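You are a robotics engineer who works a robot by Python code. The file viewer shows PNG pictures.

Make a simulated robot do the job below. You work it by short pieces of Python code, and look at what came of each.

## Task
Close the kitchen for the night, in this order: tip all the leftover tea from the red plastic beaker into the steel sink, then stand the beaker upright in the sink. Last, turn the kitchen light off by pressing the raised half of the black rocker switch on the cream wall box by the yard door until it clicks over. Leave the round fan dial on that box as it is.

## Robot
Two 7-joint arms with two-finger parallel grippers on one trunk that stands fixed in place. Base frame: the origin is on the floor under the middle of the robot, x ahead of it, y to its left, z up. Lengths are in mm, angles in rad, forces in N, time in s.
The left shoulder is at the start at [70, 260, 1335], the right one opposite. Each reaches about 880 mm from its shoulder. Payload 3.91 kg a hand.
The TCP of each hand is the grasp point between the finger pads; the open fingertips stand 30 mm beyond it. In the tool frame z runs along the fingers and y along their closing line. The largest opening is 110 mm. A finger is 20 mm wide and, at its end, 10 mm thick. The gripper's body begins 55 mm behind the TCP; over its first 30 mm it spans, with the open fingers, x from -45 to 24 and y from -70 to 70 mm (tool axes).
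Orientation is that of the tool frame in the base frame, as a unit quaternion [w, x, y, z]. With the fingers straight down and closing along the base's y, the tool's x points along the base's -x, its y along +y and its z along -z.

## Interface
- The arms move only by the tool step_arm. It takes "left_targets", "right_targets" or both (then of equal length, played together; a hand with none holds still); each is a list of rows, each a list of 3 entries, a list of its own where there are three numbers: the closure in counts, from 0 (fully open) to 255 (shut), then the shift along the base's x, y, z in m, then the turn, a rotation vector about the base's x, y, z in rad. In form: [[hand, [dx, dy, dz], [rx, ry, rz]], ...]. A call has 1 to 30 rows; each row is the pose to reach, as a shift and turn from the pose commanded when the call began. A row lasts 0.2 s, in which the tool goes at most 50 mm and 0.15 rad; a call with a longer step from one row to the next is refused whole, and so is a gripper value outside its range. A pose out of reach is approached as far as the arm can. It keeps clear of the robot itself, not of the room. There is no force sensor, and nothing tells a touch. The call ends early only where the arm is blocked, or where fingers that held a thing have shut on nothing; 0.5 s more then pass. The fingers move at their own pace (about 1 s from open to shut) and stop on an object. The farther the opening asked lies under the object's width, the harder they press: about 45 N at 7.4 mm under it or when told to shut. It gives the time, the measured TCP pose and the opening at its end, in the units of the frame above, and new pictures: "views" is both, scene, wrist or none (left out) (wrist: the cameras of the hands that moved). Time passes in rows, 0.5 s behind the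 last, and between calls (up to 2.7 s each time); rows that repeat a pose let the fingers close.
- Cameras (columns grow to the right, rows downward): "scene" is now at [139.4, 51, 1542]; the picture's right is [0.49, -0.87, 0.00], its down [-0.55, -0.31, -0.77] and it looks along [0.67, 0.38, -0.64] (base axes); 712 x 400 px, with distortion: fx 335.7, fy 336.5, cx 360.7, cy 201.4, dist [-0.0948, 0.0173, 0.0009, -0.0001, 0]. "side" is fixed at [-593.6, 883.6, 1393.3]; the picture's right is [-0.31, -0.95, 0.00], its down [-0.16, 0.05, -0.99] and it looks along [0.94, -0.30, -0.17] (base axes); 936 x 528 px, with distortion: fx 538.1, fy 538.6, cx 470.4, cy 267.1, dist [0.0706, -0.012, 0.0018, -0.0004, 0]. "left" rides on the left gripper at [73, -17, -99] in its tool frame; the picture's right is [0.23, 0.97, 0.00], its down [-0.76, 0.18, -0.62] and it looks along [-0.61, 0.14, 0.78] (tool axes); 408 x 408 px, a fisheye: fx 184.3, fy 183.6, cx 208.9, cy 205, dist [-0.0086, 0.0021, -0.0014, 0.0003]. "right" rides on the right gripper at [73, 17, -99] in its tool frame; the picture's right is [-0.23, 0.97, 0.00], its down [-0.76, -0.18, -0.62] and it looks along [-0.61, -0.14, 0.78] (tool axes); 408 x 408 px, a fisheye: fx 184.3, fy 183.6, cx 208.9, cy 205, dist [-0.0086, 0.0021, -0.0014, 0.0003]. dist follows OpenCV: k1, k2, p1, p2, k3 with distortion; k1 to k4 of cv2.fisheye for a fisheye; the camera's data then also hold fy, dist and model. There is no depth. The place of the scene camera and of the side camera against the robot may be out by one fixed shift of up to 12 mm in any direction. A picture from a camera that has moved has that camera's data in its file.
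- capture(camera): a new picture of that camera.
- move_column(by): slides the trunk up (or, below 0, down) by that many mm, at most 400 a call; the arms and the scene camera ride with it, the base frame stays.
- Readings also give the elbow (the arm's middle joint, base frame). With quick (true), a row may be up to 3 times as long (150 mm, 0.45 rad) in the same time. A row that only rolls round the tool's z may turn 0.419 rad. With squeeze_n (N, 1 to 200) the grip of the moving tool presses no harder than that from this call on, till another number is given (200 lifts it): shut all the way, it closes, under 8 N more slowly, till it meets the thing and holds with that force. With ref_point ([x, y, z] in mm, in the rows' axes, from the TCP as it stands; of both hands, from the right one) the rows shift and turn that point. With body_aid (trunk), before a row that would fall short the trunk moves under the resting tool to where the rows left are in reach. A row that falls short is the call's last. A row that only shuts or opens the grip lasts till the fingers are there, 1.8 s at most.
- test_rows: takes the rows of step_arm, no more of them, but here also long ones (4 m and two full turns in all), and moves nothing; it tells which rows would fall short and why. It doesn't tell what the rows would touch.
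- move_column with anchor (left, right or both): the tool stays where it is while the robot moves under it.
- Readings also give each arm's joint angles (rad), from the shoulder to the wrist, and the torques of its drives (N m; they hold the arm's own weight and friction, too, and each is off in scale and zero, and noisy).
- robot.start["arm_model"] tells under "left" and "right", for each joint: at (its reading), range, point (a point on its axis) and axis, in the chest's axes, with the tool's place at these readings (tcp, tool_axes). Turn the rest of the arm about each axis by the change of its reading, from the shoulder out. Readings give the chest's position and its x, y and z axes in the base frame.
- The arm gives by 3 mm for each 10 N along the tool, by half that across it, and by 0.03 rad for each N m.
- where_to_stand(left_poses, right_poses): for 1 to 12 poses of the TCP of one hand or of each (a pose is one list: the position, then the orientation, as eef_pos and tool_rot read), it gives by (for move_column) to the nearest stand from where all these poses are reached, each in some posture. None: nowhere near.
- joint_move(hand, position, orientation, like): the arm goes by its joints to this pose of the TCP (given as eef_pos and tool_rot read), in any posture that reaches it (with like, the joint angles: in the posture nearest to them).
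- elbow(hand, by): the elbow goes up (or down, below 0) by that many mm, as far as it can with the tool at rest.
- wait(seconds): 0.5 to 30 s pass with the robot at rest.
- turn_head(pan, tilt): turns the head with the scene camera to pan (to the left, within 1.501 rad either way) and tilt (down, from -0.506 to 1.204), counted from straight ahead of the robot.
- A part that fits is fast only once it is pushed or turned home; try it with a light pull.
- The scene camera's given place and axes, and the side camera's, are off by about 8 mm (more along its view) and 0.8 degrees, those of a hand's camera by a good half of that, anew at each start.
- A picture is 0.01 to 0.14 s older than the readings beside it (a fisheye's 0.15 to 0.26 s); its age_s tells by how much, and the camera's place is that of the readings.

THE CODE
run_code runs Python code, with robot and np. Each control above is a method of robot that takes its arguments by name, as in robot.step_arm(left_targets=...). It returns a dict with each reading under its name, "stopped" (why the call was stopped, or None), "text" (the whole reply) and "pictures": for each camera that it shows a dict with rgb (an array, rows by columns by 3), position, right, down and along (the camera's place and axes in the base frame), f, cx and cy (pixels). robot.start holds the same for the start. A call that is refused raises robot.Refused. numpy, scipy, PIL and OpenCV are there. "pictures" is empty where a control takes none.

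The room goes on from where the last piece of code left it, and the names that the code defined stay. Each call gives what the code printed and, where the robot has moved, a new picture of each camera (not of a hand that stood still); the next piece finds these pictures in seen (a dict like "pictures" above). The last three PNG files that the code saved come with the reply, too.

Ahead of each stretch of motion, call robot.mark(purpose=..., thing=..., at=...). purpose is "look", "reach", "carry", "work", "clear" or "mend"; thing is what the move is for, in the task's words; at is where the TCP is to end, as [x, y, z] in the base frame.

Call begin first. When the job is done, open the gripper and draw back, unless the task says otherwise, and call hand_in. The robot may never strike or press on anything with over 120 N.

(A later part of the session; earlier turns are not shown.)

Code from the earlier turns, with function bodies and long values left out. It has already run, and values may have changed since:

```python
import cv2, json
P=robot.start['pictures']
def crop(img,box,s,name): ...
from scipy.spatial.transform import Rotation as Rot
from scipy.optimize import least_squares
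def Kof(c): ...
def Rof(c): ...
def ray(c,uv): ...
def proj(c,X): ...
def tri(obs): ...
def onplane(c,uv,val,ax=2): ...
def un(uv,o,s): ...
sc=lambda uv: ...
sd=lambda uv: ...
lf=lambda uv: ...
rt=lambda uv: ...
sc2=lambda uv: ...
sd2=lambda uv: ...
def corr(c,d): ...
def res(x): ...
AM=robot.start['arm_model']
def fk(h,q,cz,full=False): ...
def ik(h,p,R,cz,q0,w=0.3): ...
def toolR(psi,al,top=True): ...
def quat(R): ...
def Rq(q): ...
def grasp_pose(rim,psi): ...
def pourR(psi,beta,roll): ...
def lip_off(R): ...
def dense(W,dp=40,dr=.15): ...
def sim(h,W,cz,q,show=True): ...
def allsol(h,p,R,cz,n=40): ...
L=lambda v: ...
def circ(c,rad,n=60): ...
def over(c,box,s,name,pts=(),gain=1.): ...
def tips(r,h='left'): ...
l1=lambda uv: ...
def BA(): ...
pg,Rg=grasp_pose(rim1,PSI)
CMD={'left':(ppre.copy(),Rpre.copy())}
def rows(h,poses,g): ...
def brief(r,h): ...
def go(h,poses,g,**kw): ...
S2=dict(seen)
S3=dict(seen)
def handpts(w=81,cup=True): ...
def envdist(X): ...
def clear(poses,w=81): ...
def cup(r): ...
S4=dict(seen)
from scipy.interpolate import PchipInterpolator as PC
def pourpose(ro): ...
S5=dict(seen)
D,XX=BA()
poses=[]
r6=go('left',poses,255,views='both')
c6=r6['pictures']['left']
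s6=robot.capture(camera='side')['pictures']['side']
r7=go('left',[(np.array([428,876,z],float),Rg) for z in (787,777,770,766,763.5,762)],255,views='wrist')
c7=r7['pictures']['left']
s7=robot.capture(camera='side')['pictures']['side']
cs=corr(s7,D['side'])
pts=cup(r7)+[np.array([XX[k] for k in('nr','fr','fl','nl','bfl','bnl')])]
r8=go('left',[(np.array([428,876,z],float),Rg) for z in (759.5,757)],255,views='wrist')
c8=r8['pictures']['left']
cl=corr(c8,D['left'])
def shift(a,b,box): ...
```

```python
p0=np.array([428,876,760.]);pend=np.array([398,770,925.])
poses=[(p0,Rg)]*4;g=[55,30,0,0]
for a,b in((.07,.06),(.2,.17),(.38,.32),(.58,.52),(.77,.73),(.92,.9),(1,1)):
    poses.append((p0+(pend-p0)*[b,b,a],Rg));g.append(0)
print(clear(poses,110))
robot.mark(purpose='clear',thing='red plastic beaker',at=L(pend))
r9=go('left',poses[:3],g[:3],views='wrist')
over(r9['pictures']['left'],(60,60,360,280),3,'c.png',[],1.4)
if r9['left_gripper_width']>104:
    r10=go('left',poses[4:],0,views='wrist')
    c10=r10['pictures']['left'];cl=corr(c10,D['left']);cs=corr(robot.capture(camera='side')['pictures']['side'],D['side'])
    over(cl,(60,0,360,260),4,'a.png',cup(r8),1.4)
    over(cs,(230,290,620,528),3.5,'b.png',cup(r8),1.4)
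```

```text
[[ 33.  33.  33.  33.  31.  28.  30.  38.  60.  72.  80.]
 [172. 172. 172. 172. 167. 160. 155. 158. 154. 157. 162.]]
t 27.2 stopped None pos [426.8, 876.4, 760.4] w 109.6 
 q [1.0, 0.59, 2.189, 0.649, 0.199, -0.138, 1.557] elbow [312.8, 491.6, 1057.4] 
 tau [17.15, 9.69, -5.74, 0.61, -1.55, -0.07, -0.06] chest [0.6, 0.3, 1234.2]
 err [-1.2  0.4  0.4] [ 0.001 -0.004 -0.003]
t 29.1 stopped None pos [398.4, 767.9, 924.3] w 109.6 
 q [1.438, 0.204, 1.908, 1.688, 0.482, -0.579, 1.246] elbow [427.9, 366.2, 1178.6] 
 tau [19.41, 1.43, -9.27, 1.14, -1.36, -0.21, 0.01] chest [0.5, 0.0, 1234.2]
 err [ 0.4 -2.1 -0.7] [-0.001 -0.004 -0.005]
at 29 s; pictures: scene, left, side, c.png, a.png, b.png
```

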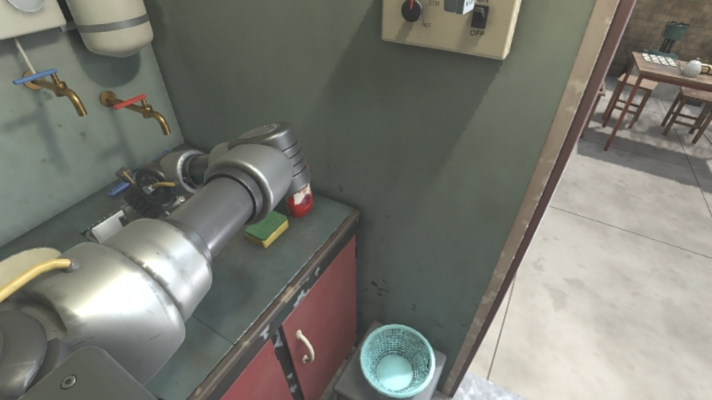

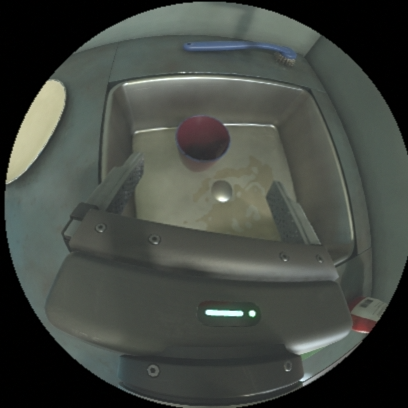

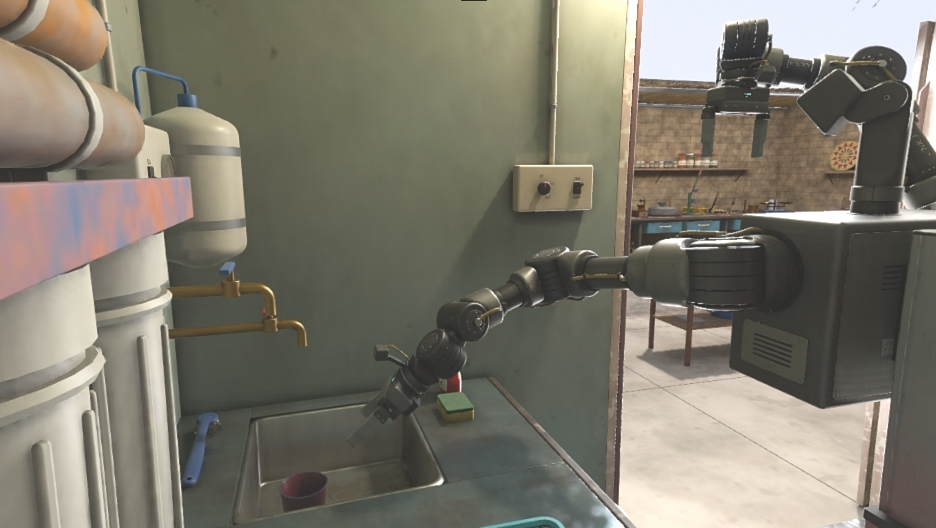

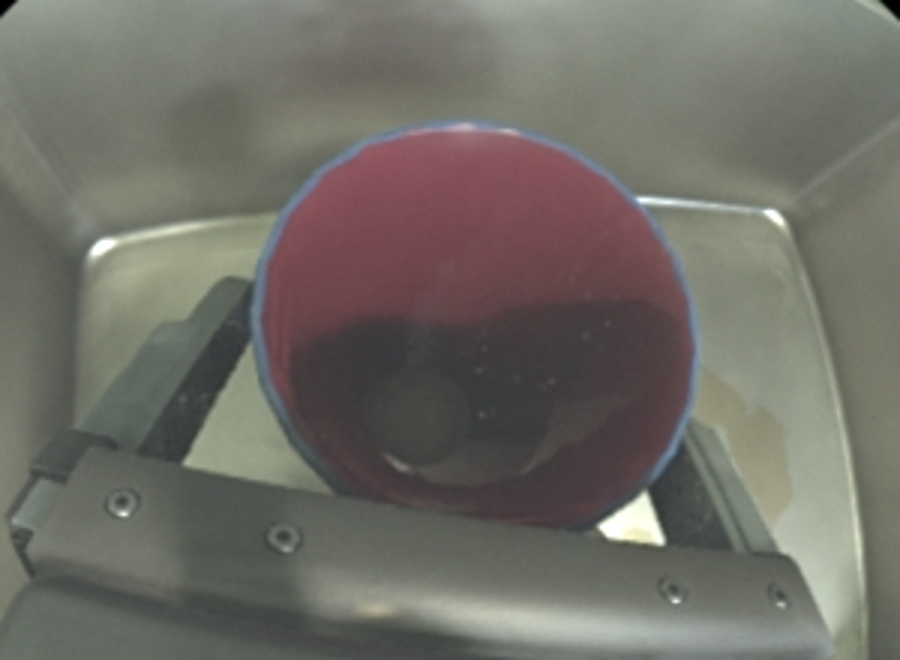

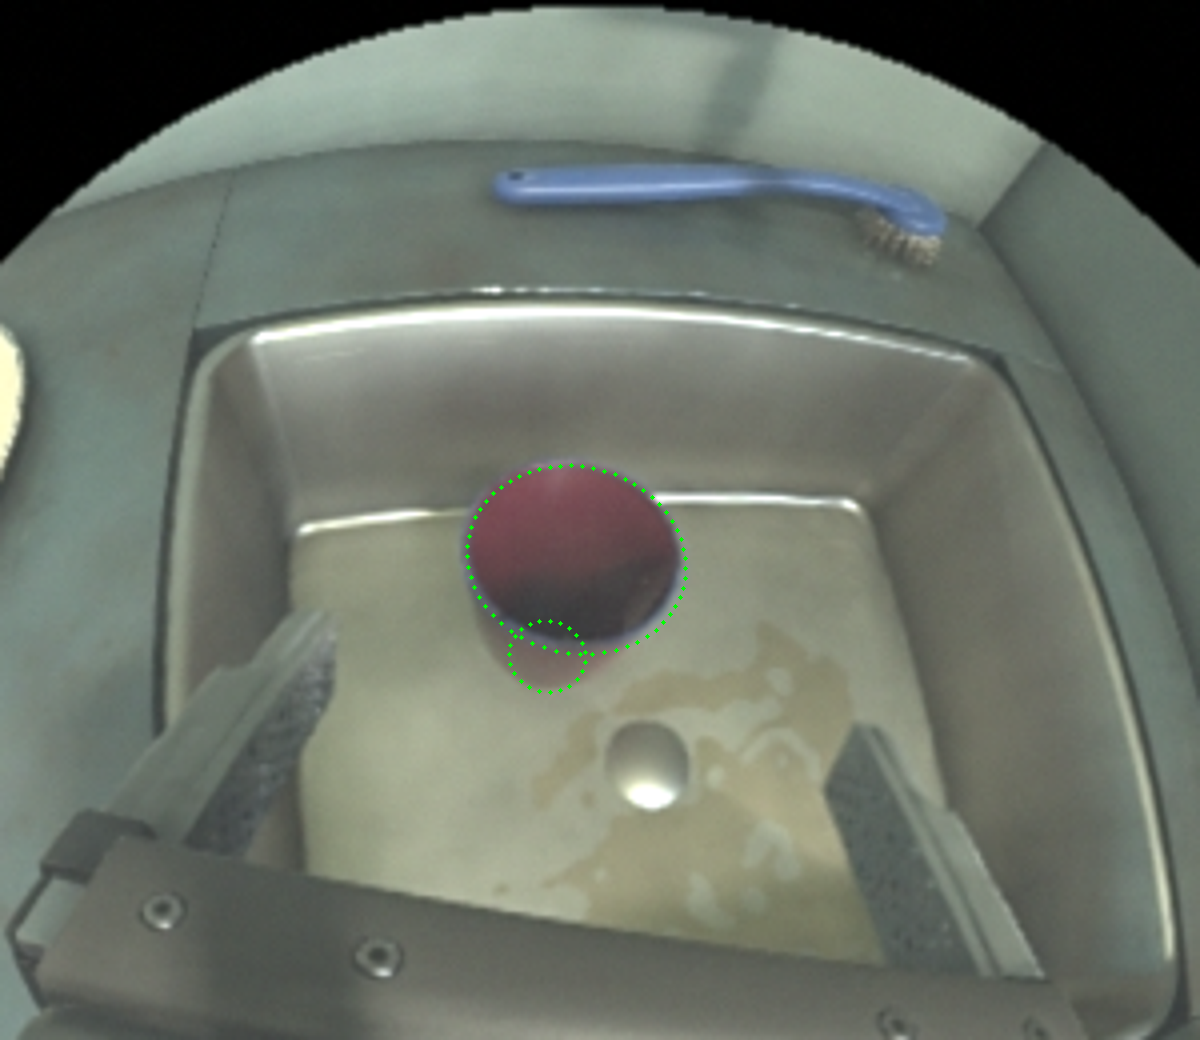

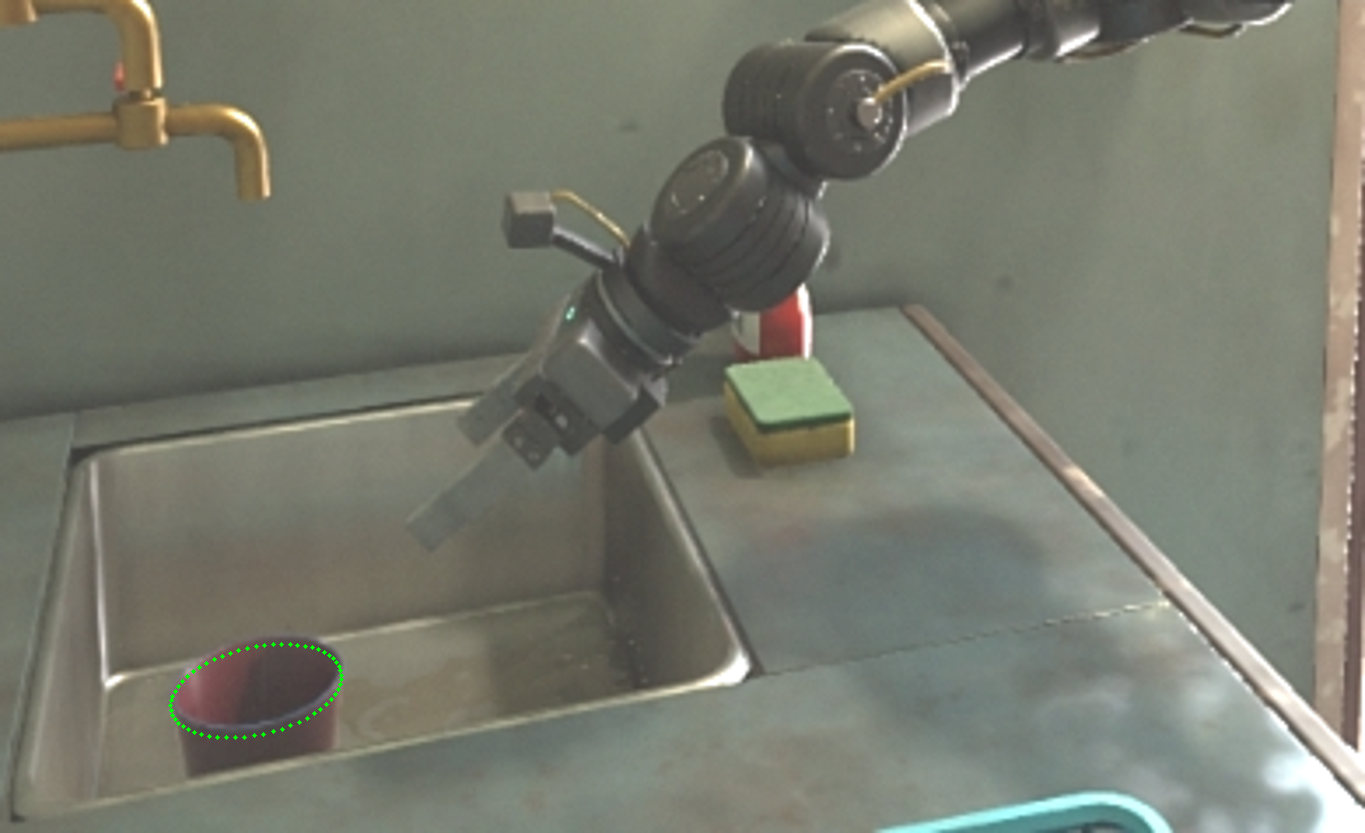

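```python
S10=dict(seen)
sw=np.array([XX[k] for k in('sTL','sTR','sBL','sBR')]);swc=sw.mean(0);print(swc)
def avg(cs_): c=dict(cs_[0]);c['rgb']=np.mean([x['rgb'] for x in cs_],0);return c
over(corr(avg([S2['scene'],S3['scene']]),D['scene']),(440,0,520,60),14,'a.png',[sw],1.8)
over(corr(avg([S2['side'],S3['side'],S4['side'],S5['side'],S10['side'],P['side']]),D['side']),(560,168,600,208),24,'b.png',[sw],1.8)
qr=np.array(r10['right_joint angles'])
for psi,al,ro in((0,0,90),(0,0,180),(0,0,-90),(0,-15,90),(15,0,90)):
    R=pourR(psi,al,ro);p=swc+[0,0,10]-110*R[:,2];print(psi,al,ro,R[:,0].round(2))
    for q in allsol('right',p,R,1235,30): print('  ',q.round(2),fk('right',q,1235,True)[2][3].round())
```

```text
[ 702.094  158.96  1349.265]
0 0 90 [ 0. -1.  0.]
   [ 1.59 -0.39 -0.89  1.34 -1.22 -1.81  0.56] [ 410.  -93. 1261.]
   [ 1.67 -0.25 -1.34  1.49  0.22 -1.75 -0.43] [ 427. -139. 1276.]
   [ 1.81 -0.38 -1.7   1.26  1.46 -1.86 -1.32] [ 402.  -91. 1310.]
0 0 180 [ 0. -0. -1.]
   [ 1.59 -0.39 -0.89  1.34 -1.21 -1.81  2.13] [ 410.  -94. 1261.]
   [ 1.62 -0.27 -1.15  1.48 -0.37 -1.76  1.53] [ 426. -132. 1264.]
   [ 1.66 -0.25 -1.32  1.49  0.15 -1.75  1.19] [ 427. -139. 1275.]
0 0 -90 [0. 1. 0.]
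   [ 1.59 -0.34 -0.98  1.41 -0.91 -1.78 -2.81] [ 418. -111. 1259.]
   [ 1.63 -0.25 -1.23  1.49 -0.13 -1.75  2.94] [ 427. -137. 1268.]
   [ 1.67 -0.25 -1.35  1.49  0.22 -1.75  2.71] [ 427. -139. 1277.]
   [ 1.81 -0.38 -1.7   1.26  1.46 -1.86  1.82] [ 402.  -91. 1310.]
0 -15 90 [-0. -1.  0.]
   [ 1.79 -0.21 -1.62  1.52 -0.16 -1.74  0.21] [ 424. -149. 1314.]
   [ 1.9  -0.37 -2.1   1.32  1.38 -1.82 -0.87] [ 399.  -96. 1330.]
15 0 90 [ 0.26 -0.97  0.  ]
   [ 1.45 -0.3  -1.23  1.56  1.46 -1.45 -1.83] [ 422. -121. 1204.]
   [ 1.49 -0.1  -1.1   1.72 -0.05 -1.54 -0.44] [ 443. -194. 1218.]
   [ 1.5  -0.12 -0.99  1.7  -0.52 -1.54 -0.07] [ 443. -189. 1224.]
   [ 1.5  -0.12 -1.23  1.7   0.54 -1.54 -0.9 ] [ 442. -185. 1219.]
   [ 1.56 -0.17 -0.9   1.62 -1.14 -1.52  0.48] [ 438. -170. 1250.]
   [ 1.64 -0.19 -0.94  1.57 -1.41 -1.48  0.79] [ 434. -163. 1278.]
   [ 2.25 -0.18 -1.73  1.6  -1.26 -0.92  1.59] [ 358. -160. 1461.]
at 29 s; pictures: a.png, b.png
```

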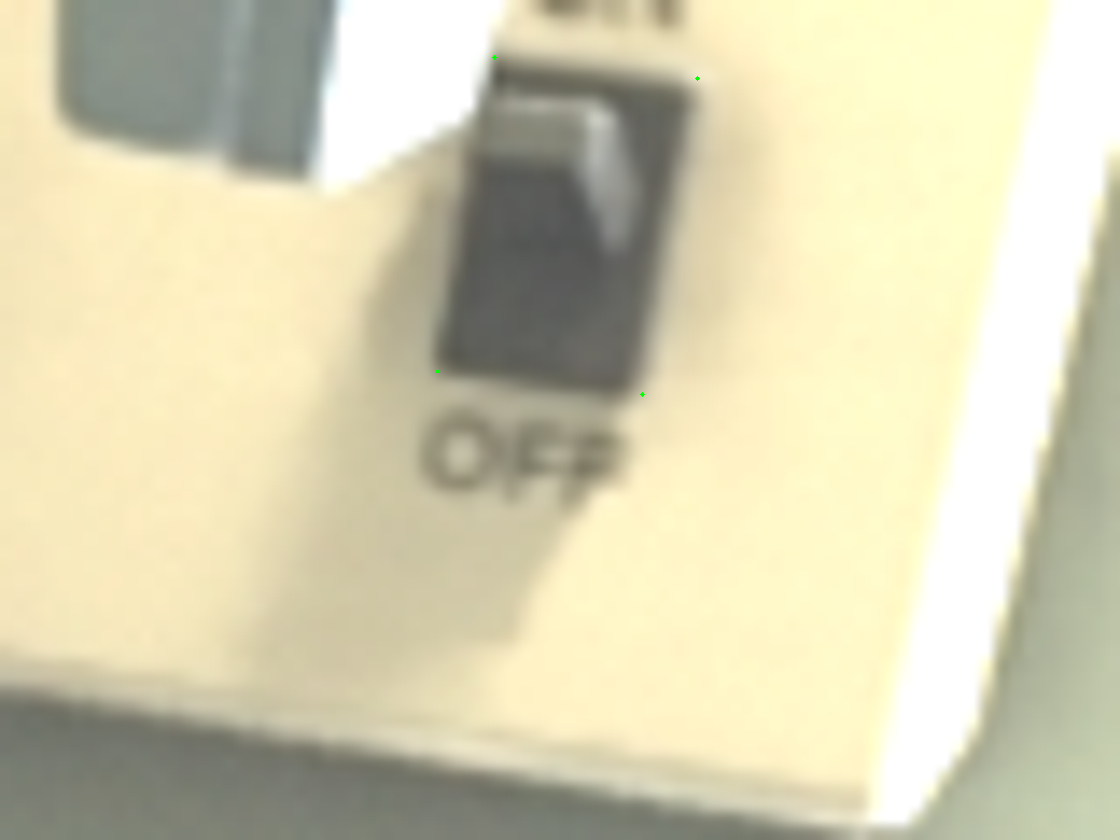

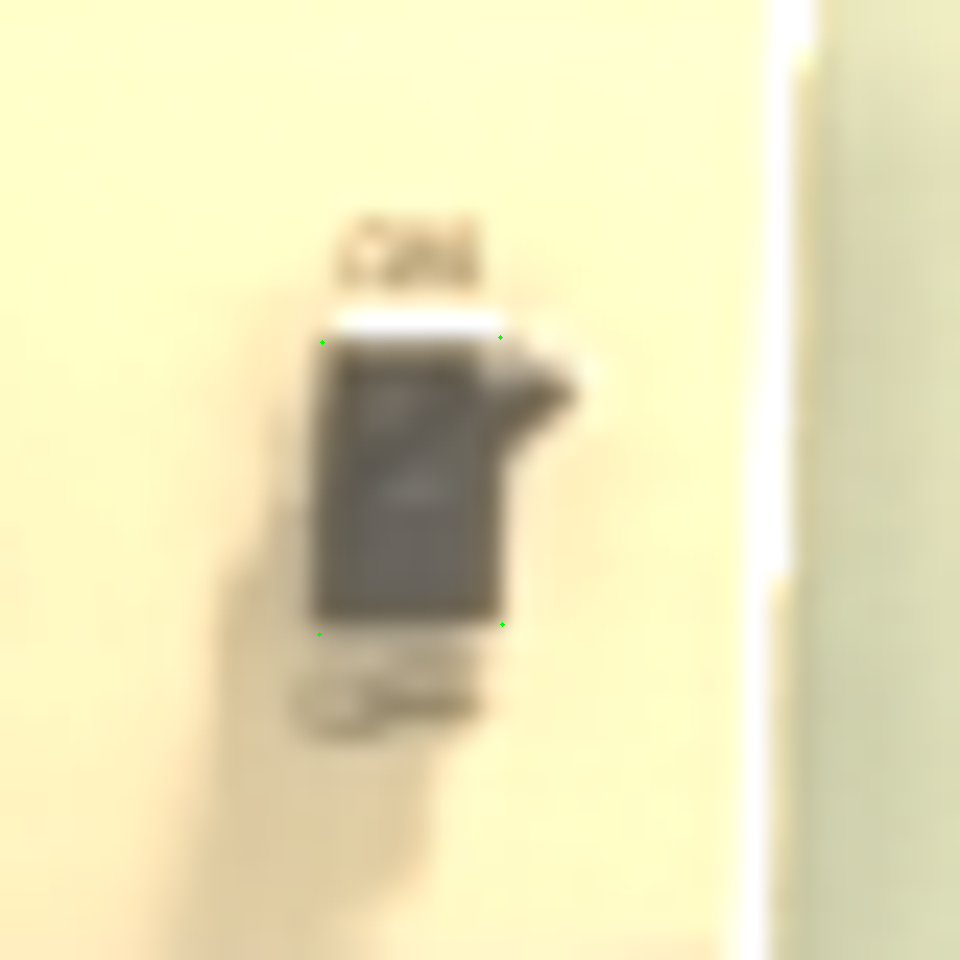

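```python
for psi,al,ro in((25,0,90),(25,20,90),(25,35,90),(10,35,90),(35,15,90)):
    R=pourR(psi,al,ro);p=swc+[-20,0,10]-100*R[:,2];print(psi,al,ro,R[:,0].round(2),p.round())
    for q in allsol('right',p,R,1235,60): print('  ',q.round(2),fk('right',q,1235,True)[2][3].round())
# tip of the raised part
cS=corr(S2['scene'],D['scene']);cD=corr(P['side'],D['side']);cS0=corr(P['scene'],D['scene'])
print(tri([(cS,un((575,160),(440,0),14)),(cD,un((578,400),(560,168),24)),(cS0,sc2((797,570)))]))
print(tri([(cS,un((598,105),(440,0),14)),(cD,un((550,355),(560,168),24)),(cS0,sc2((810,528)))]))
```

```text
25 0 90 [ 0.42 -0.91  0.  ] [ 591.  117. 1359.]
   [ 1.15 -0.36 -0.82  1.77  0.95 -1.32 -1.89] [ 394. -105. 1112.]
   [ 1.24 -0.16 -0.88  1.81  0.29 -1.39 -1.09] [ 426. -174. 1134.]
   [ 1.29 -0.12 -0.84  1.82 -0.13 -1.4  -0.68] [ 434. -193. 1150.]
   [ 1.46 -0.06 -0.86  1.78 -0.84 -1.35  0.11] [ 446. -214. 1213.]
   [ 1.69  0.   -1.08  1.75 -1.08 -1.23  0.64] [ 444. -234. 1294.]
25 20 90 [ 0.42 -0.91  0.  ] [ 597.  119. 1393.]
   [ 1.54 -0.39 -0.84  1.41  1.46 -1.84 -2.23] [ 412.  -95. 1246.]
   [ 2.04 -0.05 -1.18  1.44 -1.37 -0.65  0.97] [ 399. -211. 1417.]
   [ 2.28 -0.02 -1.56  1.5  -1.1  -0.42  1.16] [ 357. -222. 1480.]
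   [ 2.59 -0.1  -2.06  1.57 -0.68 -0.19  1.44] [ 277. -193. 1546.]
25 35 90 [ 0.42 -0.91  0.  ] [ 608.  124. 1417.]
   [ 2.17 -0.18 -1.16  0.97 -1.45 -0.35  0.74] [ 366. -165. 1453.]
   [ 2.35 -0.14 -1.57  1.09 -1.19 -0.    0.95] [ 333. -177. 1495.]
   [ 2.5  -0.15 -1.87  1.18 -0.94  0.2   1.14] [ 300. -174. 1525.]
   [ 2.65 -0.21 -2.19  1.26 -0.6   0.34  1.38] [ 258. -157. 1548.]
10 35 90 [ 0.17 -0.98  0.  ] [ 601.  145. 1417.]
   [ 2.33 -0.38 -1.42  0.72 -1.45 -0.21  0.96] [ 313.  -92. 1474.]
   [ 2.47 -0.37 -1.78  0.87 -1.25  0.13  1.16] [ 288.  -96. 1499.]
35 15 90 [ 0.57 -0.82  0.  ] [ 603.  104. 1385.]
   [ 1.69 -0.04 -0.73  1.55 -1.41 -0.89  0.52] [ 442. -223. 1301.]
   [ 1.95  0.11 -1.2   1.61 -1.1  -0.63  0.76] [ 418. -273. 1387.]
   [ 2.26  0.13 -1.68  1.66 -0.77 -0.44  1.01] [ 365. -280. 1473.]
(array([ 675.946,  153.049, 1358.748]), [1.6, 0.5, 2.1])
(array([ 683.009,  153.142, 1363.912]), [1.2, 0.2, 1.1])
at 29 s; pictures: none, as the robot has not moved
```

```python
CMD['right']=(np.array(r10['right_eef_pos']),Rq(r10['right_tool_rot']));print(CMD['right'])
tip0=np.array([679,159,1362.])
def reach(R1,p1,n):
    p0,R0=CMD['right'];rv=Rot.from_matrix(R1@R0.T).as_rotvec();w=np.minimum(1,np.minimum(np.arange(1,n+1)/2.5,np.arange(n,0,-1)/3));u=np.cumsum(w)/w.sum()
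    print('angle',np.linalg.norm(rv),'step',np.linalg.norm(rv)/w.sum())
    return [(p0+(p1-p0)*t,Rot.from_rotvec(rv*t).as_matrix()@R0) for t in u]
for psi,al,ro in((25,20,90),(25,30,90),(30,20,90)):
    Rs=pourR(psi,al,ro);ps=tip0-75*Rs[:,2];poses=reach(Rs,ps,17);q=qr.copy();print(psi,al,ps)
    for i,(p,R) in enumerate(poses):
        q,e=ik('right',p,R,1235,q,1.);pt=fk('right',q,1235,True)[2]
        if i%2==0: print('  ',p.round(),q.round(2),round(e,1),'elb',pt[3].round(),'wrist',pt[5].round())
    print(robot.test_rows(right_targets=rows('right',poses,255))['text'])
```

```text
(array([ 314.9,   32. , 1446.4]), array([[-1.   ,  0.   ,  0.   ],
       [ 0.   ,  1.   , -0.002],
       [-0.   , -0.002, -1.   ]]))
angle 2.2294196092218908 step 0.1466723427119665
25 20 [ 615.126  129.215 1387.652]
   [ 323.   35. 1445.] [ 2.68 -0.09 -2.03  1.22  1.42  1.99 -0.7 ] 0.0 elb [ 250. -199. 1564.] wrist [ 317.   39. 1635.]
   [ 358.   46. 1438.] [ 2.72 -0.19 -2.21  1.09  1.46  2.   -1.02] 6.4 elb [ 236. -162. 1562.] wrist [ 326.   67. 1628.]
   [ 398.   59. 1430.] [ 2.72 -0.32 -2.38  0.89  1.46  2.   -1.38] 24.9 elb [ 235. -120. 1547.] wrist [ 342.   99. 1623.]
   [ 437.   72. 1422.] [ 2.65 -0.39 -2.5   0.67  1.46  2.   -1.71] 50.3 elb [ 252.  -98. 1526.] wrist [ 366.  108. 1624.]
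   [ 477.   84. 1415.] [ 2.54 -0.39 -2.56  0.44  1.46  2.   -2.06] 89.4 elb [ 285. -100. 1504.] wrist [ 399.   86. 1636.]
   [ 516.   97. 1407.] [ 2.37 -0.39 -2.56  0.12  1.46  2.   -2.45] 124.5 elb [ 328. -100. 1463.] wrist [ 437.   52. 1636.]
   [ 556.  110. 1399.] [ 2.32 -0.39 -2.56  0.04  1.46  1.97 -2.75] 157.1 elb [ 338. -100. 1450.] wrist [ 447.   42. 1633.]
   [ 595.  123. 1392.] [ 2.31 -0.39 -2.56  0.04  1.46  1.89 -2.99] 199.1 elb [ 341. -100. 1448.] wrist [ 451.   42. 1629.]
   [ 615.  129. 1388.] [ 2.31 -0.39 -2.56  0.04  1.46  1.87 -2.99] 226.8 elb [ 341. -100. 1448.] wrist [ 451.   42. 1629.]
right hand would fall short: row 4, 5, 6, 7, 8, 9, 10, 11, 12, 13, 14, 15, 16, 17 (row 4: joint 3, 5 at its end (1 is at the shoulder); short by 21.0 mm and 0.14 rad; another posture of the arm reaches the last pose; with body_aid the robot looks for a place from which the rows are in reach)
angle 2.1730049598364203 step 0.14296085262081712
25 30 [ 620.134  131.55  1399.5  ]
   [ 323.   35. 1445.] [ 2.67 -0.08 -2.03  1.22  1.42  1.99 -0.7 ] 0.0 elb [ 251. -200. 1563.] wrist [ 318.   38. 1635.]
   [ 359.   46. 1440.] [ 2.71 -0.18 -2.19  1.09  1.46  2.   -1.02] 3.0 elb [ 241. -166. 1561.] wrist [ 330.   63. 1629.]
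   [ 399.   60. 1433.] [ 2.7  -0.3  -2.34  0.9   1.46  2.   -1.39] 17.0 elb [ 242. -128. 1547.] wrist [ 349.   90. 1624.]
   [ 439.   73. 1427.] [ 2.63 -0.39 -2.47  0.66  1.46  2.   -1.73] 33.7 elb [ 259.  -98. 1521.] wrist [ 371.  109. 1620.]
   [ 480.   86. 1421.] [ 2.52 -0.39 -2.54  0.45  1.46  2.   -2.07] 62.8 elb [ 289.  -99. 1500.] wrist [ 405.   88. 1629.]
   [ 520.   99. 1415.] [ 2.38 -0.39 -2.56  0.18  1.46  2.   -2.45] 91.2 elb [ 327. -100. 1464.] wrist [ 440.   59. 1629.]
   [ 560.  112. 1409.] [ 2.3  -0.39 -2.56  0.04  1.46  1.95 -2.78] 116.6 elb [ 344. -100. 1443.] wrist [ 457.   42. 1623.]
   [ 600.  125. 1403.] [ 2.29 -0.39 -2.56  0.04  1.46  1.89 -2.99] 154.3 elb [ 346. -100. 1441.] wrist [ 460.   42. 1619.]
   [ 620.  132. 1400.] [ 2.29 -0.39 -2.56  0.04  1.46  1.87 -2.99] 183.0 elb [ 346. -100. 1441.] wrist [ 461.   42. 1619.]
right hand would fall short: row 4, 5, 6, 7, 8, 9, 10, 11, 12, 13, 14, 15, 16, 17 (row 4: joint 3, 5 at its end (1 is at the shoulder); short by 7.0 mm and 0.052 rad; another posture of the arm reaches the last pose; with body_aid the robot looks for a place from which the rows are in reach)
angle 2.2969857946442387 step 0.15111748648975254
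30 20 [ 617.965  123.762 1387.652]
   [ 323.   34. 1445.] [ 2.67 -0.09 -2.03  1.22  1.43  1.99 -0.7 ] 0.0 elb [ 251. -200. 1563.] wrist [ 317.   38. 1635.]
   [ 359.   45. 1438.] [ 2.72 -0.19 -2.21  1.08  1.46  2.   -1.04] 8.7 elb [ 236. -163. 1563.] wrist [ 327.   66. 1630.]
   [ 399.   57. 1430.] [ 2.71 -0.32 -2.37  0.88  1.46  2.   -1.4 ] 29.5 elb [ 236. -121. 1547.] wrist [ 343.   97. 1625.]
   [ 439.   69. 1422.] [ 2.64 -0.39 -2.49  0.64  1.46  2.   -1.74] 55.3 elb [ 256.  -98. 1524.] wrist [ 368.  106. 1627.]
   [ 478.   82. 1415.] [ 2.52 -0.39 -2.56  0.39  1.46  2.   -2.11] 91.9 elb [ 292. -100. 1498.] wrist [ 405.   82. 1637.]
   [ 518.   94. 1407.] [ 2.32 -0.39 -2.56  0.04  1.46  2.   -2.53] 122.8 elb [ 338. -100. 1451.] wrist [ 446.   42. 1634.]
   [ 558.  106. 1399.] [ 2.32 -0.39 -2.56  0.04  1.46  1.93 -2.8 ] 156.7 elb [ 339. -100. 1450.] wrist [ 448.   42. 1632.]
   [ 598.  118. 1392.] [ 2.31 -0.39 -2.56  0.04  1.46  1.86 -2.99] 200.8 elb [ 341. -100. 1447.] wrist [ 451.   42. 1628.]
   [ 618.  124. 1388.] [ 2.31 -0.39 -2.56  0.04  1.46  1.84 -2.99] 232.0 elb [ 341. -100. 1447.] wrist [ 451.   42. 1628.]
right hand would fall short: row 3, 4, 5, 6, 7, 8, 9, 10, 11, 12, 13, 14, 15, 16, 17 (row 3: joint 3, 5 at its end (1 is at the shoulder); short by 5.0 mm and 0.035 rad; another posture of the arm reaches the last pose; with body_aid the robot looks for a place from which the rows are in reach)
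at 29 s; pictures: scene, side
```

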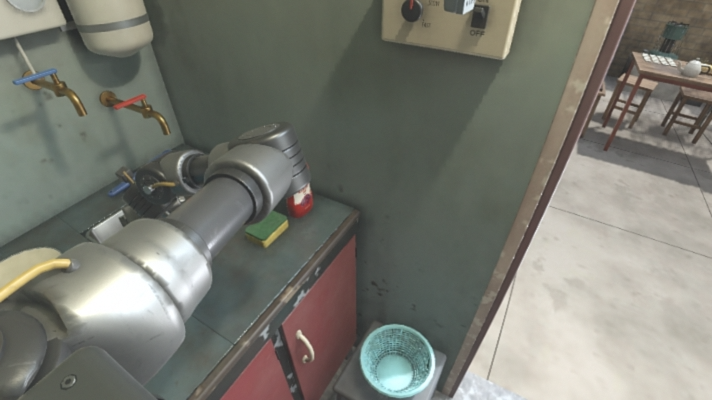

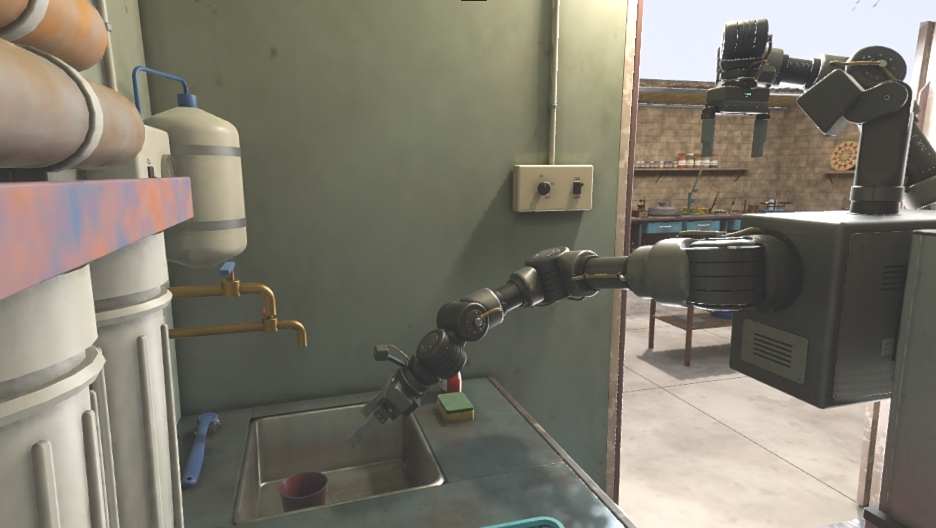

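```python
Rs=pourR(25,20,90);ps=tip0-95*Rs[:,2]
qs,e=ik('right',ps,Rs,1235,np.array([2.35,-0.05,-1.7,1.5,-1.0,-0.35,1.2]));print(ps,qs,e)
a=fk('right',qr,1235)[0];u=(ps-a)/np.linalg.norm(ps-a);poses=[]
for t in np.linspace(0,1,13):
    p,R,pts=fk('right',qr+(qs-qr)*t,1235,True);poses.append((p,R))
    print(p.round(),round(np.linalg.norm(np.cross(p-a,u))),R[:,2].round(2),pts[3].round(),'maxx',max((p+R@h[:3])[0]+h[3] for h in handpts(110)).round())
for d in([0,0,12],[10,0,12],[10,0,-20],[22,0,0]):
    q,e=ik('right',tip0+d-30*Rs[:,2],Rs,1235,qs,1.);print(q.round(2),round(e,1))
```

```text
[ 598.093  121.273 1394.492] [ 2.351 -0.031 -1.681  1.505 -1.01  -0.351  1.212] 6.910535217589641e-06
[ 315.   32. 1448.] 0 [-0. -0. -1.] [ 257. -207. 1561.] maxx 381.0
[ 285.   59. 1444.] 34 [-0.23  0.07 -0.97] [ 265. -208. 1557.] maxx 394.0
[ 266.   92. 1448.] 72 [-0.4   0.18 -0.9 ] [ 272. -209. 1552.] maxx 408.0
[ 261.  130. 1454.] 109 [-0.5   0.33 -0.8 ] [ 280. -210. 1547.] maxx 422.0
[ 272.  169. 1459.] 143 [-0.51  0.49 -0.7 ] [ 287. -210. 1543.] maxx 436.0
[ 297.  203. 1460.] 169 [-0.45  0.65 -0.61] [ 294. -211. 1538.] maxx 449.0
[ 335.  230. 1456.] 184 [-0.32  0.78 -0.54] [ 301. -212. 1532.] maxx 461.0
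[ 382.  244. 1447.] 184 [-0.13  0.86 -0.5 ] [ 308. -213. 1527.] maxx 485.0
[ 433.  245. 1433.] 168 [ 0.09  0.87 -0.48] [ 315. -214. 1522.] maxx 524.0
[ 483.  231. 1418.] 139 [ 0.31  0.83 -0.47] [ 321. -215. 1516.] maxx 552.0
[ 530.  204. 1404.] 99 [ 0.53  0.72 -0.45] [ 328. -216. 1510.] maxx 568.0
[ 569.  166. 1395.] 51 [ 0.71  0.57 -0.41] [ 334. -216. 1504.] maxx 617.0
[ 598.  121. 1394.] 0 [ 0.85  0.4  -0.34] [ 340. -217. 1498.] maxx 648.0
[ 2.24 -0.12 -1.69  1.24 -0.92 -0.33  1.01] 0.0
[ 2.26 -0.13 -1.76  1.21 -0.86 -0.28  1.02] 0.0
[ 2.21 -0.11 -1.75  1.27 -0.86 -0.37  1.03] 0.0
[ 2.21 -0.13 -1.74  1.18 -0.86 -0.32  0.96] 0.0
at 29 s; pictures: none, as the robot has not moved
```

```python
ps=tip0-78*Rs[:,2];qs,e=ik('right',ps,Rs,1235,qs)
lo,hi=np.array(AM['right']['range']).T;N=10
def resp(x):
    Q=np.vstack([qr,x.reshape(-1,7),qs]);T=[fk('right',q,1235) for q in Q];r=[np.diff(Q,axis=0).ravel()*1.0,np.diff(Q,2,axis=0).ravel()*2]
    r+=[np.diff([t[0] for t in T],axis=0).ravel()/60]
    r+=[cv2.Rodrigues(b[1]@a[1].T)[0].ravel()*2 for a,b in zip(T[:-1],T[1:])]
    return np.concatenate(r)
x0=np.array([qr+(qs-qr)*t for t in np.linspace(0,1,N+1)[1:-1]])
s=least_squares(resp,x0.ravel(),bounds=(np.tile(lo+.03,N-1),np.tile(hi-.03,N-1)),max_nfev=40)
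Q=np.vstack([qr,s.x.reshape(-1,7),qs]);fQ=PC(np.linspace(0,1,N+1),Q)
tt=np.linspace(0,1,200);TT=[fk('right',fQ(t),1235) for t in tt]
ds=np.array([max(np.linalg.norm(b[0]-a[0])/45,np.linalg.norm(cv2.Rodrigues(b[1]@a[1].T)[0])/.14) for a,b in zip(TT[:-1],TT[1:])]);S=np.r_[0,np.cumsum(ds)]
n=int(np.ceil(S[-1]+1.8));w=np.minimum(1,np.minimum(np.arange(1,n+1)/2.5,np.arange(n,0,-1)/3));uu=np.interp(np.cumsum(w)/w.sum()*S[-1],S,tt)
poses=[fk('right',fQ(t),1235) for t in uu];poses[-1]=(ps,Rs);q=qr.copy()
for t,(p,R) in zip(uu,poses):
    q,e=ik('right',p,R,1235,q,1.);print(p.round(),R[:,2].round(2),fQ(t).round(2)[4:],q.round(2),round(e,1))
print(robot.test_rows(right_targets=rows('right',poses+[(tip0+[10,0,12]-30*Rs[:,2],Rs),(tip0+[10,0,-25]-30*Rs[:,2],Rs)],255))['text'])
```

```text
[ 318.   33. 1447.] [-0.03  0.01 -1.  ] [ 1.38  1.98 -0.61] [ 2.64 -0.06 -1.97  1.23  1.38  1.99 -0.6 ] 0.0
[ 324.   34. 1446.] [-0.08  0.03 -1.  ] [ 1.33  1.93 -0.6 ] [ 2.61 -0.05 -1.97  1.21  1.33  1.96 -0.57] 0.0
[ 332.   37. 1444.] [-0.15  0.07 -0.99] [ 1.26  1.87 -0.59] [ 2.58 -0.04 -1.98  1.19  1.28  1.92 -0.52] 0.0
[ 339.   40. 1443.] [-0.21  0.12 -0.97] [ 1.2   1.81 -0.57] [ 2.55 -0.03 -2.    1.18  1.24  1.87 -0.47] 0.0
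[ 347.   43. 1441.] [-0.26  0.16 -0.95] [ 1.13  1.74 -0.56] [ 2.53 -0.02 -2.02  1.17  1.22  1.81 -0.41] 0.0
[ 356.   46. 1439.] [-0.3   0.22 -0.93] [ 1.07  1.68 -0.54] [ 2.5  -0.01 -2.04  1.15  1.21  1.76 -0.34] 0.0
[ 366.   50. 1438.] [-0.34  0.28 -0.9 ] [ 1.    1.62 -0.52] [ 2.48  0.   -2.07  1.14  1.21  1.7  -0.25] 0.0
[ 376.   54. 1438.] [-0.36  0.34 -0.87] [ 0.93  1.55 -0.49] [ 2.47  0.   -2.1   1.11  1.24  1.63 -0.15] 0.0
[ 386.   57. 1437.] [-0.37  0.41 -0.83] [ 0.87  1.48 -0.47] [ 2.47  0.01 -2.17  1.1   1.27  1.53 -0.07] 0.0
[ 396.   61. 1435.] [-0.38  0.47 -0.8 ] [ 0.8   1.41 -0.44] [ 2.48  0.01 -2.26  1.1   1.3   1.43  0.01] 0.0
[ 405.   66. 1434.] [-0.37  0.53 -0.76] [ 0.73  1.34 -0.41] [ 2.5   0.01 -2.34  1.13  1.26  1.3   0.02] 0.0
[ 414.   70. 1434.] [-0.36  0.59 -0.72] [ 0.66  1.26 -0.37] [ 2.53  0.02 -2.41  1.17  1.22  1.19  0.03] 0.0
[ 425.   74. 1432.] [-0.33  0.65 -0.69] [ 0.59  1.19 -0.33] [ 2.55  0.04 -2.43  1.23  1.09  1.11  0.  ] 0.0
[ 437.   77. 1429.] [-0.29  0.7  -0.66] [ 0.52  1.11 -0.29] [ 2.56  0.06 -2.44  1.29  0.99  1.04  0.  ] 0.0
[ 447.   81. 1428.] [-0.25  0.74 -0.62] [ 0.44  1.03 -0.25] [ 2.57  0.07 -2.46  1.33  0.91  0.95  0.03] 0.0
[ 458.   85. 1427.] [-0.19  0.78 -0.59] [ 0.37  0.94 -0.2 ] [ 2.59  0.08 -2.47  1.37  0.84  0.87  0.07] 0.0
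[ 468.   89. 1425.] [-0.13  0.81 -0.56] [ 0.29  0.86 -0.14] [ 2.6   0.09 -2.48  1.41  0.77  0.79  0.12] 0.0
[ 479.   92. 1423.] [-0.07  0.84 -0.54] [ 0.21  0.77 -0.08] [ 2.62  0.09 -2.48  1.45  0.71  0.7   0.18] 0.0
[ 490.   96. 1422.] [ 0.01  0.86 -0.52] [ 0.14  0.68 -0.01] [ 2.63  0.09 -2.49  1.49  0.64  0.62  0.25] 0.0
[ 501.  100. 1419.] [ 0.08  0.86 -0.5 ] [0.05 0.59 0.06] [ 2.65  0.08 -2.49  1.52  0.57  0.54  0.32] 0.0
[ 510.  105. 1416.] [ 0.16  0.86 -0.49] [-0.03  0.5   0.14] [ 2.66  0.07 -2.49  1.55  0.51  0.45  0.41] 0.0
[ 521.  108. 1414.] [ 0.24  0.85 -0.48] [-0.11  0.41  0.22] [ 2.68  0.05 -2.49  1.57  0.44  0.38  0.5 ] 0.0
[ 534.  109. 1415.] [ 0.32  0.83 -0.46] [-0.2   0.32  0.31] [ 2.7   0.04 -2.48  1.58  0.37  0.3   0.6 ] 0.0
[ 545.  112. 1413.] [ 0.4   0.8  -0.45] [-0.29  0.23  0.4 ] [ 2.71  0.01 -2.48  1.59  0.3   0.23  0.71] 0.0
[ 555.  116. 1409.] [ 0.48  0.76 -0.44] [-0.38  0.14  0.5 ] [ 2.73 -0.02 -2.48  1.6   0.23  0.16  0.83] 0.0
[ 565.  119. 1405.] [ 0.55  0.72 -0.43] [-0.48  0.06  0.6 ] [ 2.74 -0.06 -2.48  1.61  0.15  0.1   0.96] 0.0
[ 575.  122. 1402.] [ 0.62  0.66 -0.42] [-0.58 -0.03  0.71] [ 2.75 -0.1  -2.47  1.6   0.07  0.05  1.1 ] 0.0
[ 586.  124. 1400.] [ 0.69  0.6  -0.4 ] [-0.68 -0.11  0.82] [ 2.76 -0.15 -2.47  1.59 -0.01  0.    1.24] 0.0
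[ 595.  126. 1396.] [ 0.75  0.54 -0.38] [-0.78 -0.2   0.93] [ 2.76 -0.2  -2.46  1.58 -0.1  -0.04  1.38] 0.0
[ 604.  127. 1393.] [ 0.8   0.47 -0.36] [-0.88 -0.28  1.05] [ 2.77 -0.25 -2.46  1.56 -0.2  -0.06  1.53] 0.0
[ 610.  128. 1390.] [ 0.84  0.42 -0.35] [-0.95 -0.33  1.12] [ 2.76 -0.28 -2.45  1.54 -0.26 -0.07  1.63] 0.0
[ 613.  128. 1389.] [ 0.85  0.4  -0.34] [-0.99 -0.36  1.16] [ 2.76 -0.3  -2.45  1.53 -0.3  -0.08  1.68] 0.0
Traceback (most recent call last):
  File "code29", line 18, in <module>
    print(robot.test_rows(right_targets=rows('right',poses+[(tip0+[10,0,12]-30*Rs[:,2],Rs),(tip0+[10,0,-25]-30*Rs[:,2],Rs)],255))['text'])
          ~~~~~~~~~~~~~~~^^^^^^^^^^^^^^^^^^^^^^^^^^^^^^^^^^^^^^^^^^^^^^^^^^^^^^^^^^^^^^^^^^^^^^^^^^^^^^^^^^^^^^^^^^^^^^^^^^^^^^^^
Refused: the rows must be a list of 1 to 30 entries
at 29 s; pictures: none, as the robot has not moved
```

```python
ps=tip0-125*Rs[:,2]+[0,0,5];qs,e=ik('right',ps,Rs,1235,np.array([2.33,0.05,-1.65,1.6,-1.05,-0.35,1.25]));print(ps,qs,e)
a=fk('right',qr,1235)[0];u=(ps-a)/np.linalg.norm(ps-a);dev=[];hd=[];mx=[]
for t in np.linspace(0,1,25):
    p,R=fk('right',qr+(qs-qr)*t,1235);dev.append(np.linalg.norm(np.cross(p-a,u)));H=handpts(110);X=p+H[:,:3]@R.T
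    hd.append((np.linalg.norm(X-[139,51,1442],axis=1)-H[:,3]).min());mx.append((X[:,0]+H[:,3]).max())
print(max(dev),min(hd),max(mx))
if max(dev)<195 and min(hd)>50:
    robot.mark(purpose='reach',thing='black rocker switch',at=L(tip0-30*Rs[:,2]))
    r11=robot.joint_move(hand='right',position=L(ps),orientation=quat(Rs),like=L(qs));CMD['right']=(ps.copy(),Rs.copy());brief(r11,'right')
```

```text
[ 572.544  109.359 1409.753] [ 2.353  0.006 -1.571  1.573 -1.129 -0.37   1.239] 1.702181551044816e-05
187.32606847733928 58.6724944095953 622.4676633306974
t 32.8 stopped None pos [572.8, 110.8, 1408.9] w 109.9 
 q [2.347, 0.007, -1.567, 1.574, -1.129, -0.374, 1.236] elbow [339.2, -228.6, 1502.0] 
 tau [18.25, 6.23, 6.11, -4.52, 0.45, -0.97, 0.05] chest [0.5, 0.2, 1234.6]
 err [ 0.3  1.4 -0.9] [-0.     0.001  0.004]
at 33 s; pictures: scene, right, side
```

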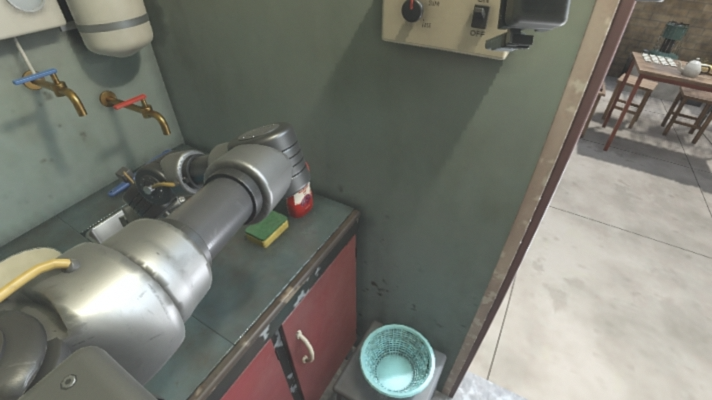

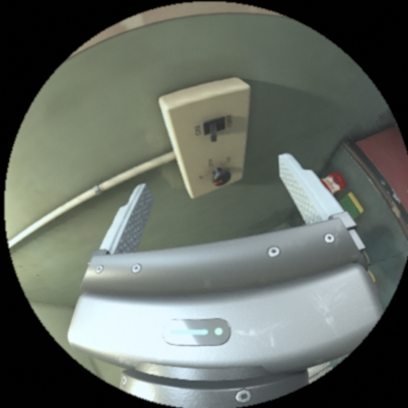

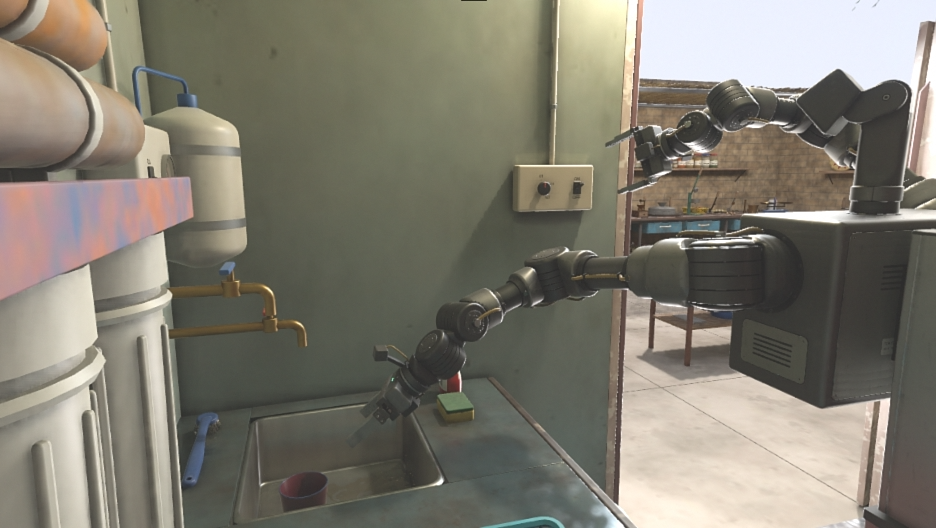

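```python
S11=dict(seen);cr=corr(S11['right'],D['right'])
bx=np.array([XX[k] for k in('bTL','bTR','bBL','bBR','dial')])
over(cr,(120,60,310,220),6,'a.png',[sw,bx,tips(r11,'right')],1.3)
over(cr,(185,100,245,155),18,'b.png',[],1.7)
over(corr(S11['side'],D['side']),(500,110,680,225),7,'c.png',[sw,bx,tips(r11,'right')],1.3)
```

```text
at 33 s; pictures: a.png, b.png, c.png
```

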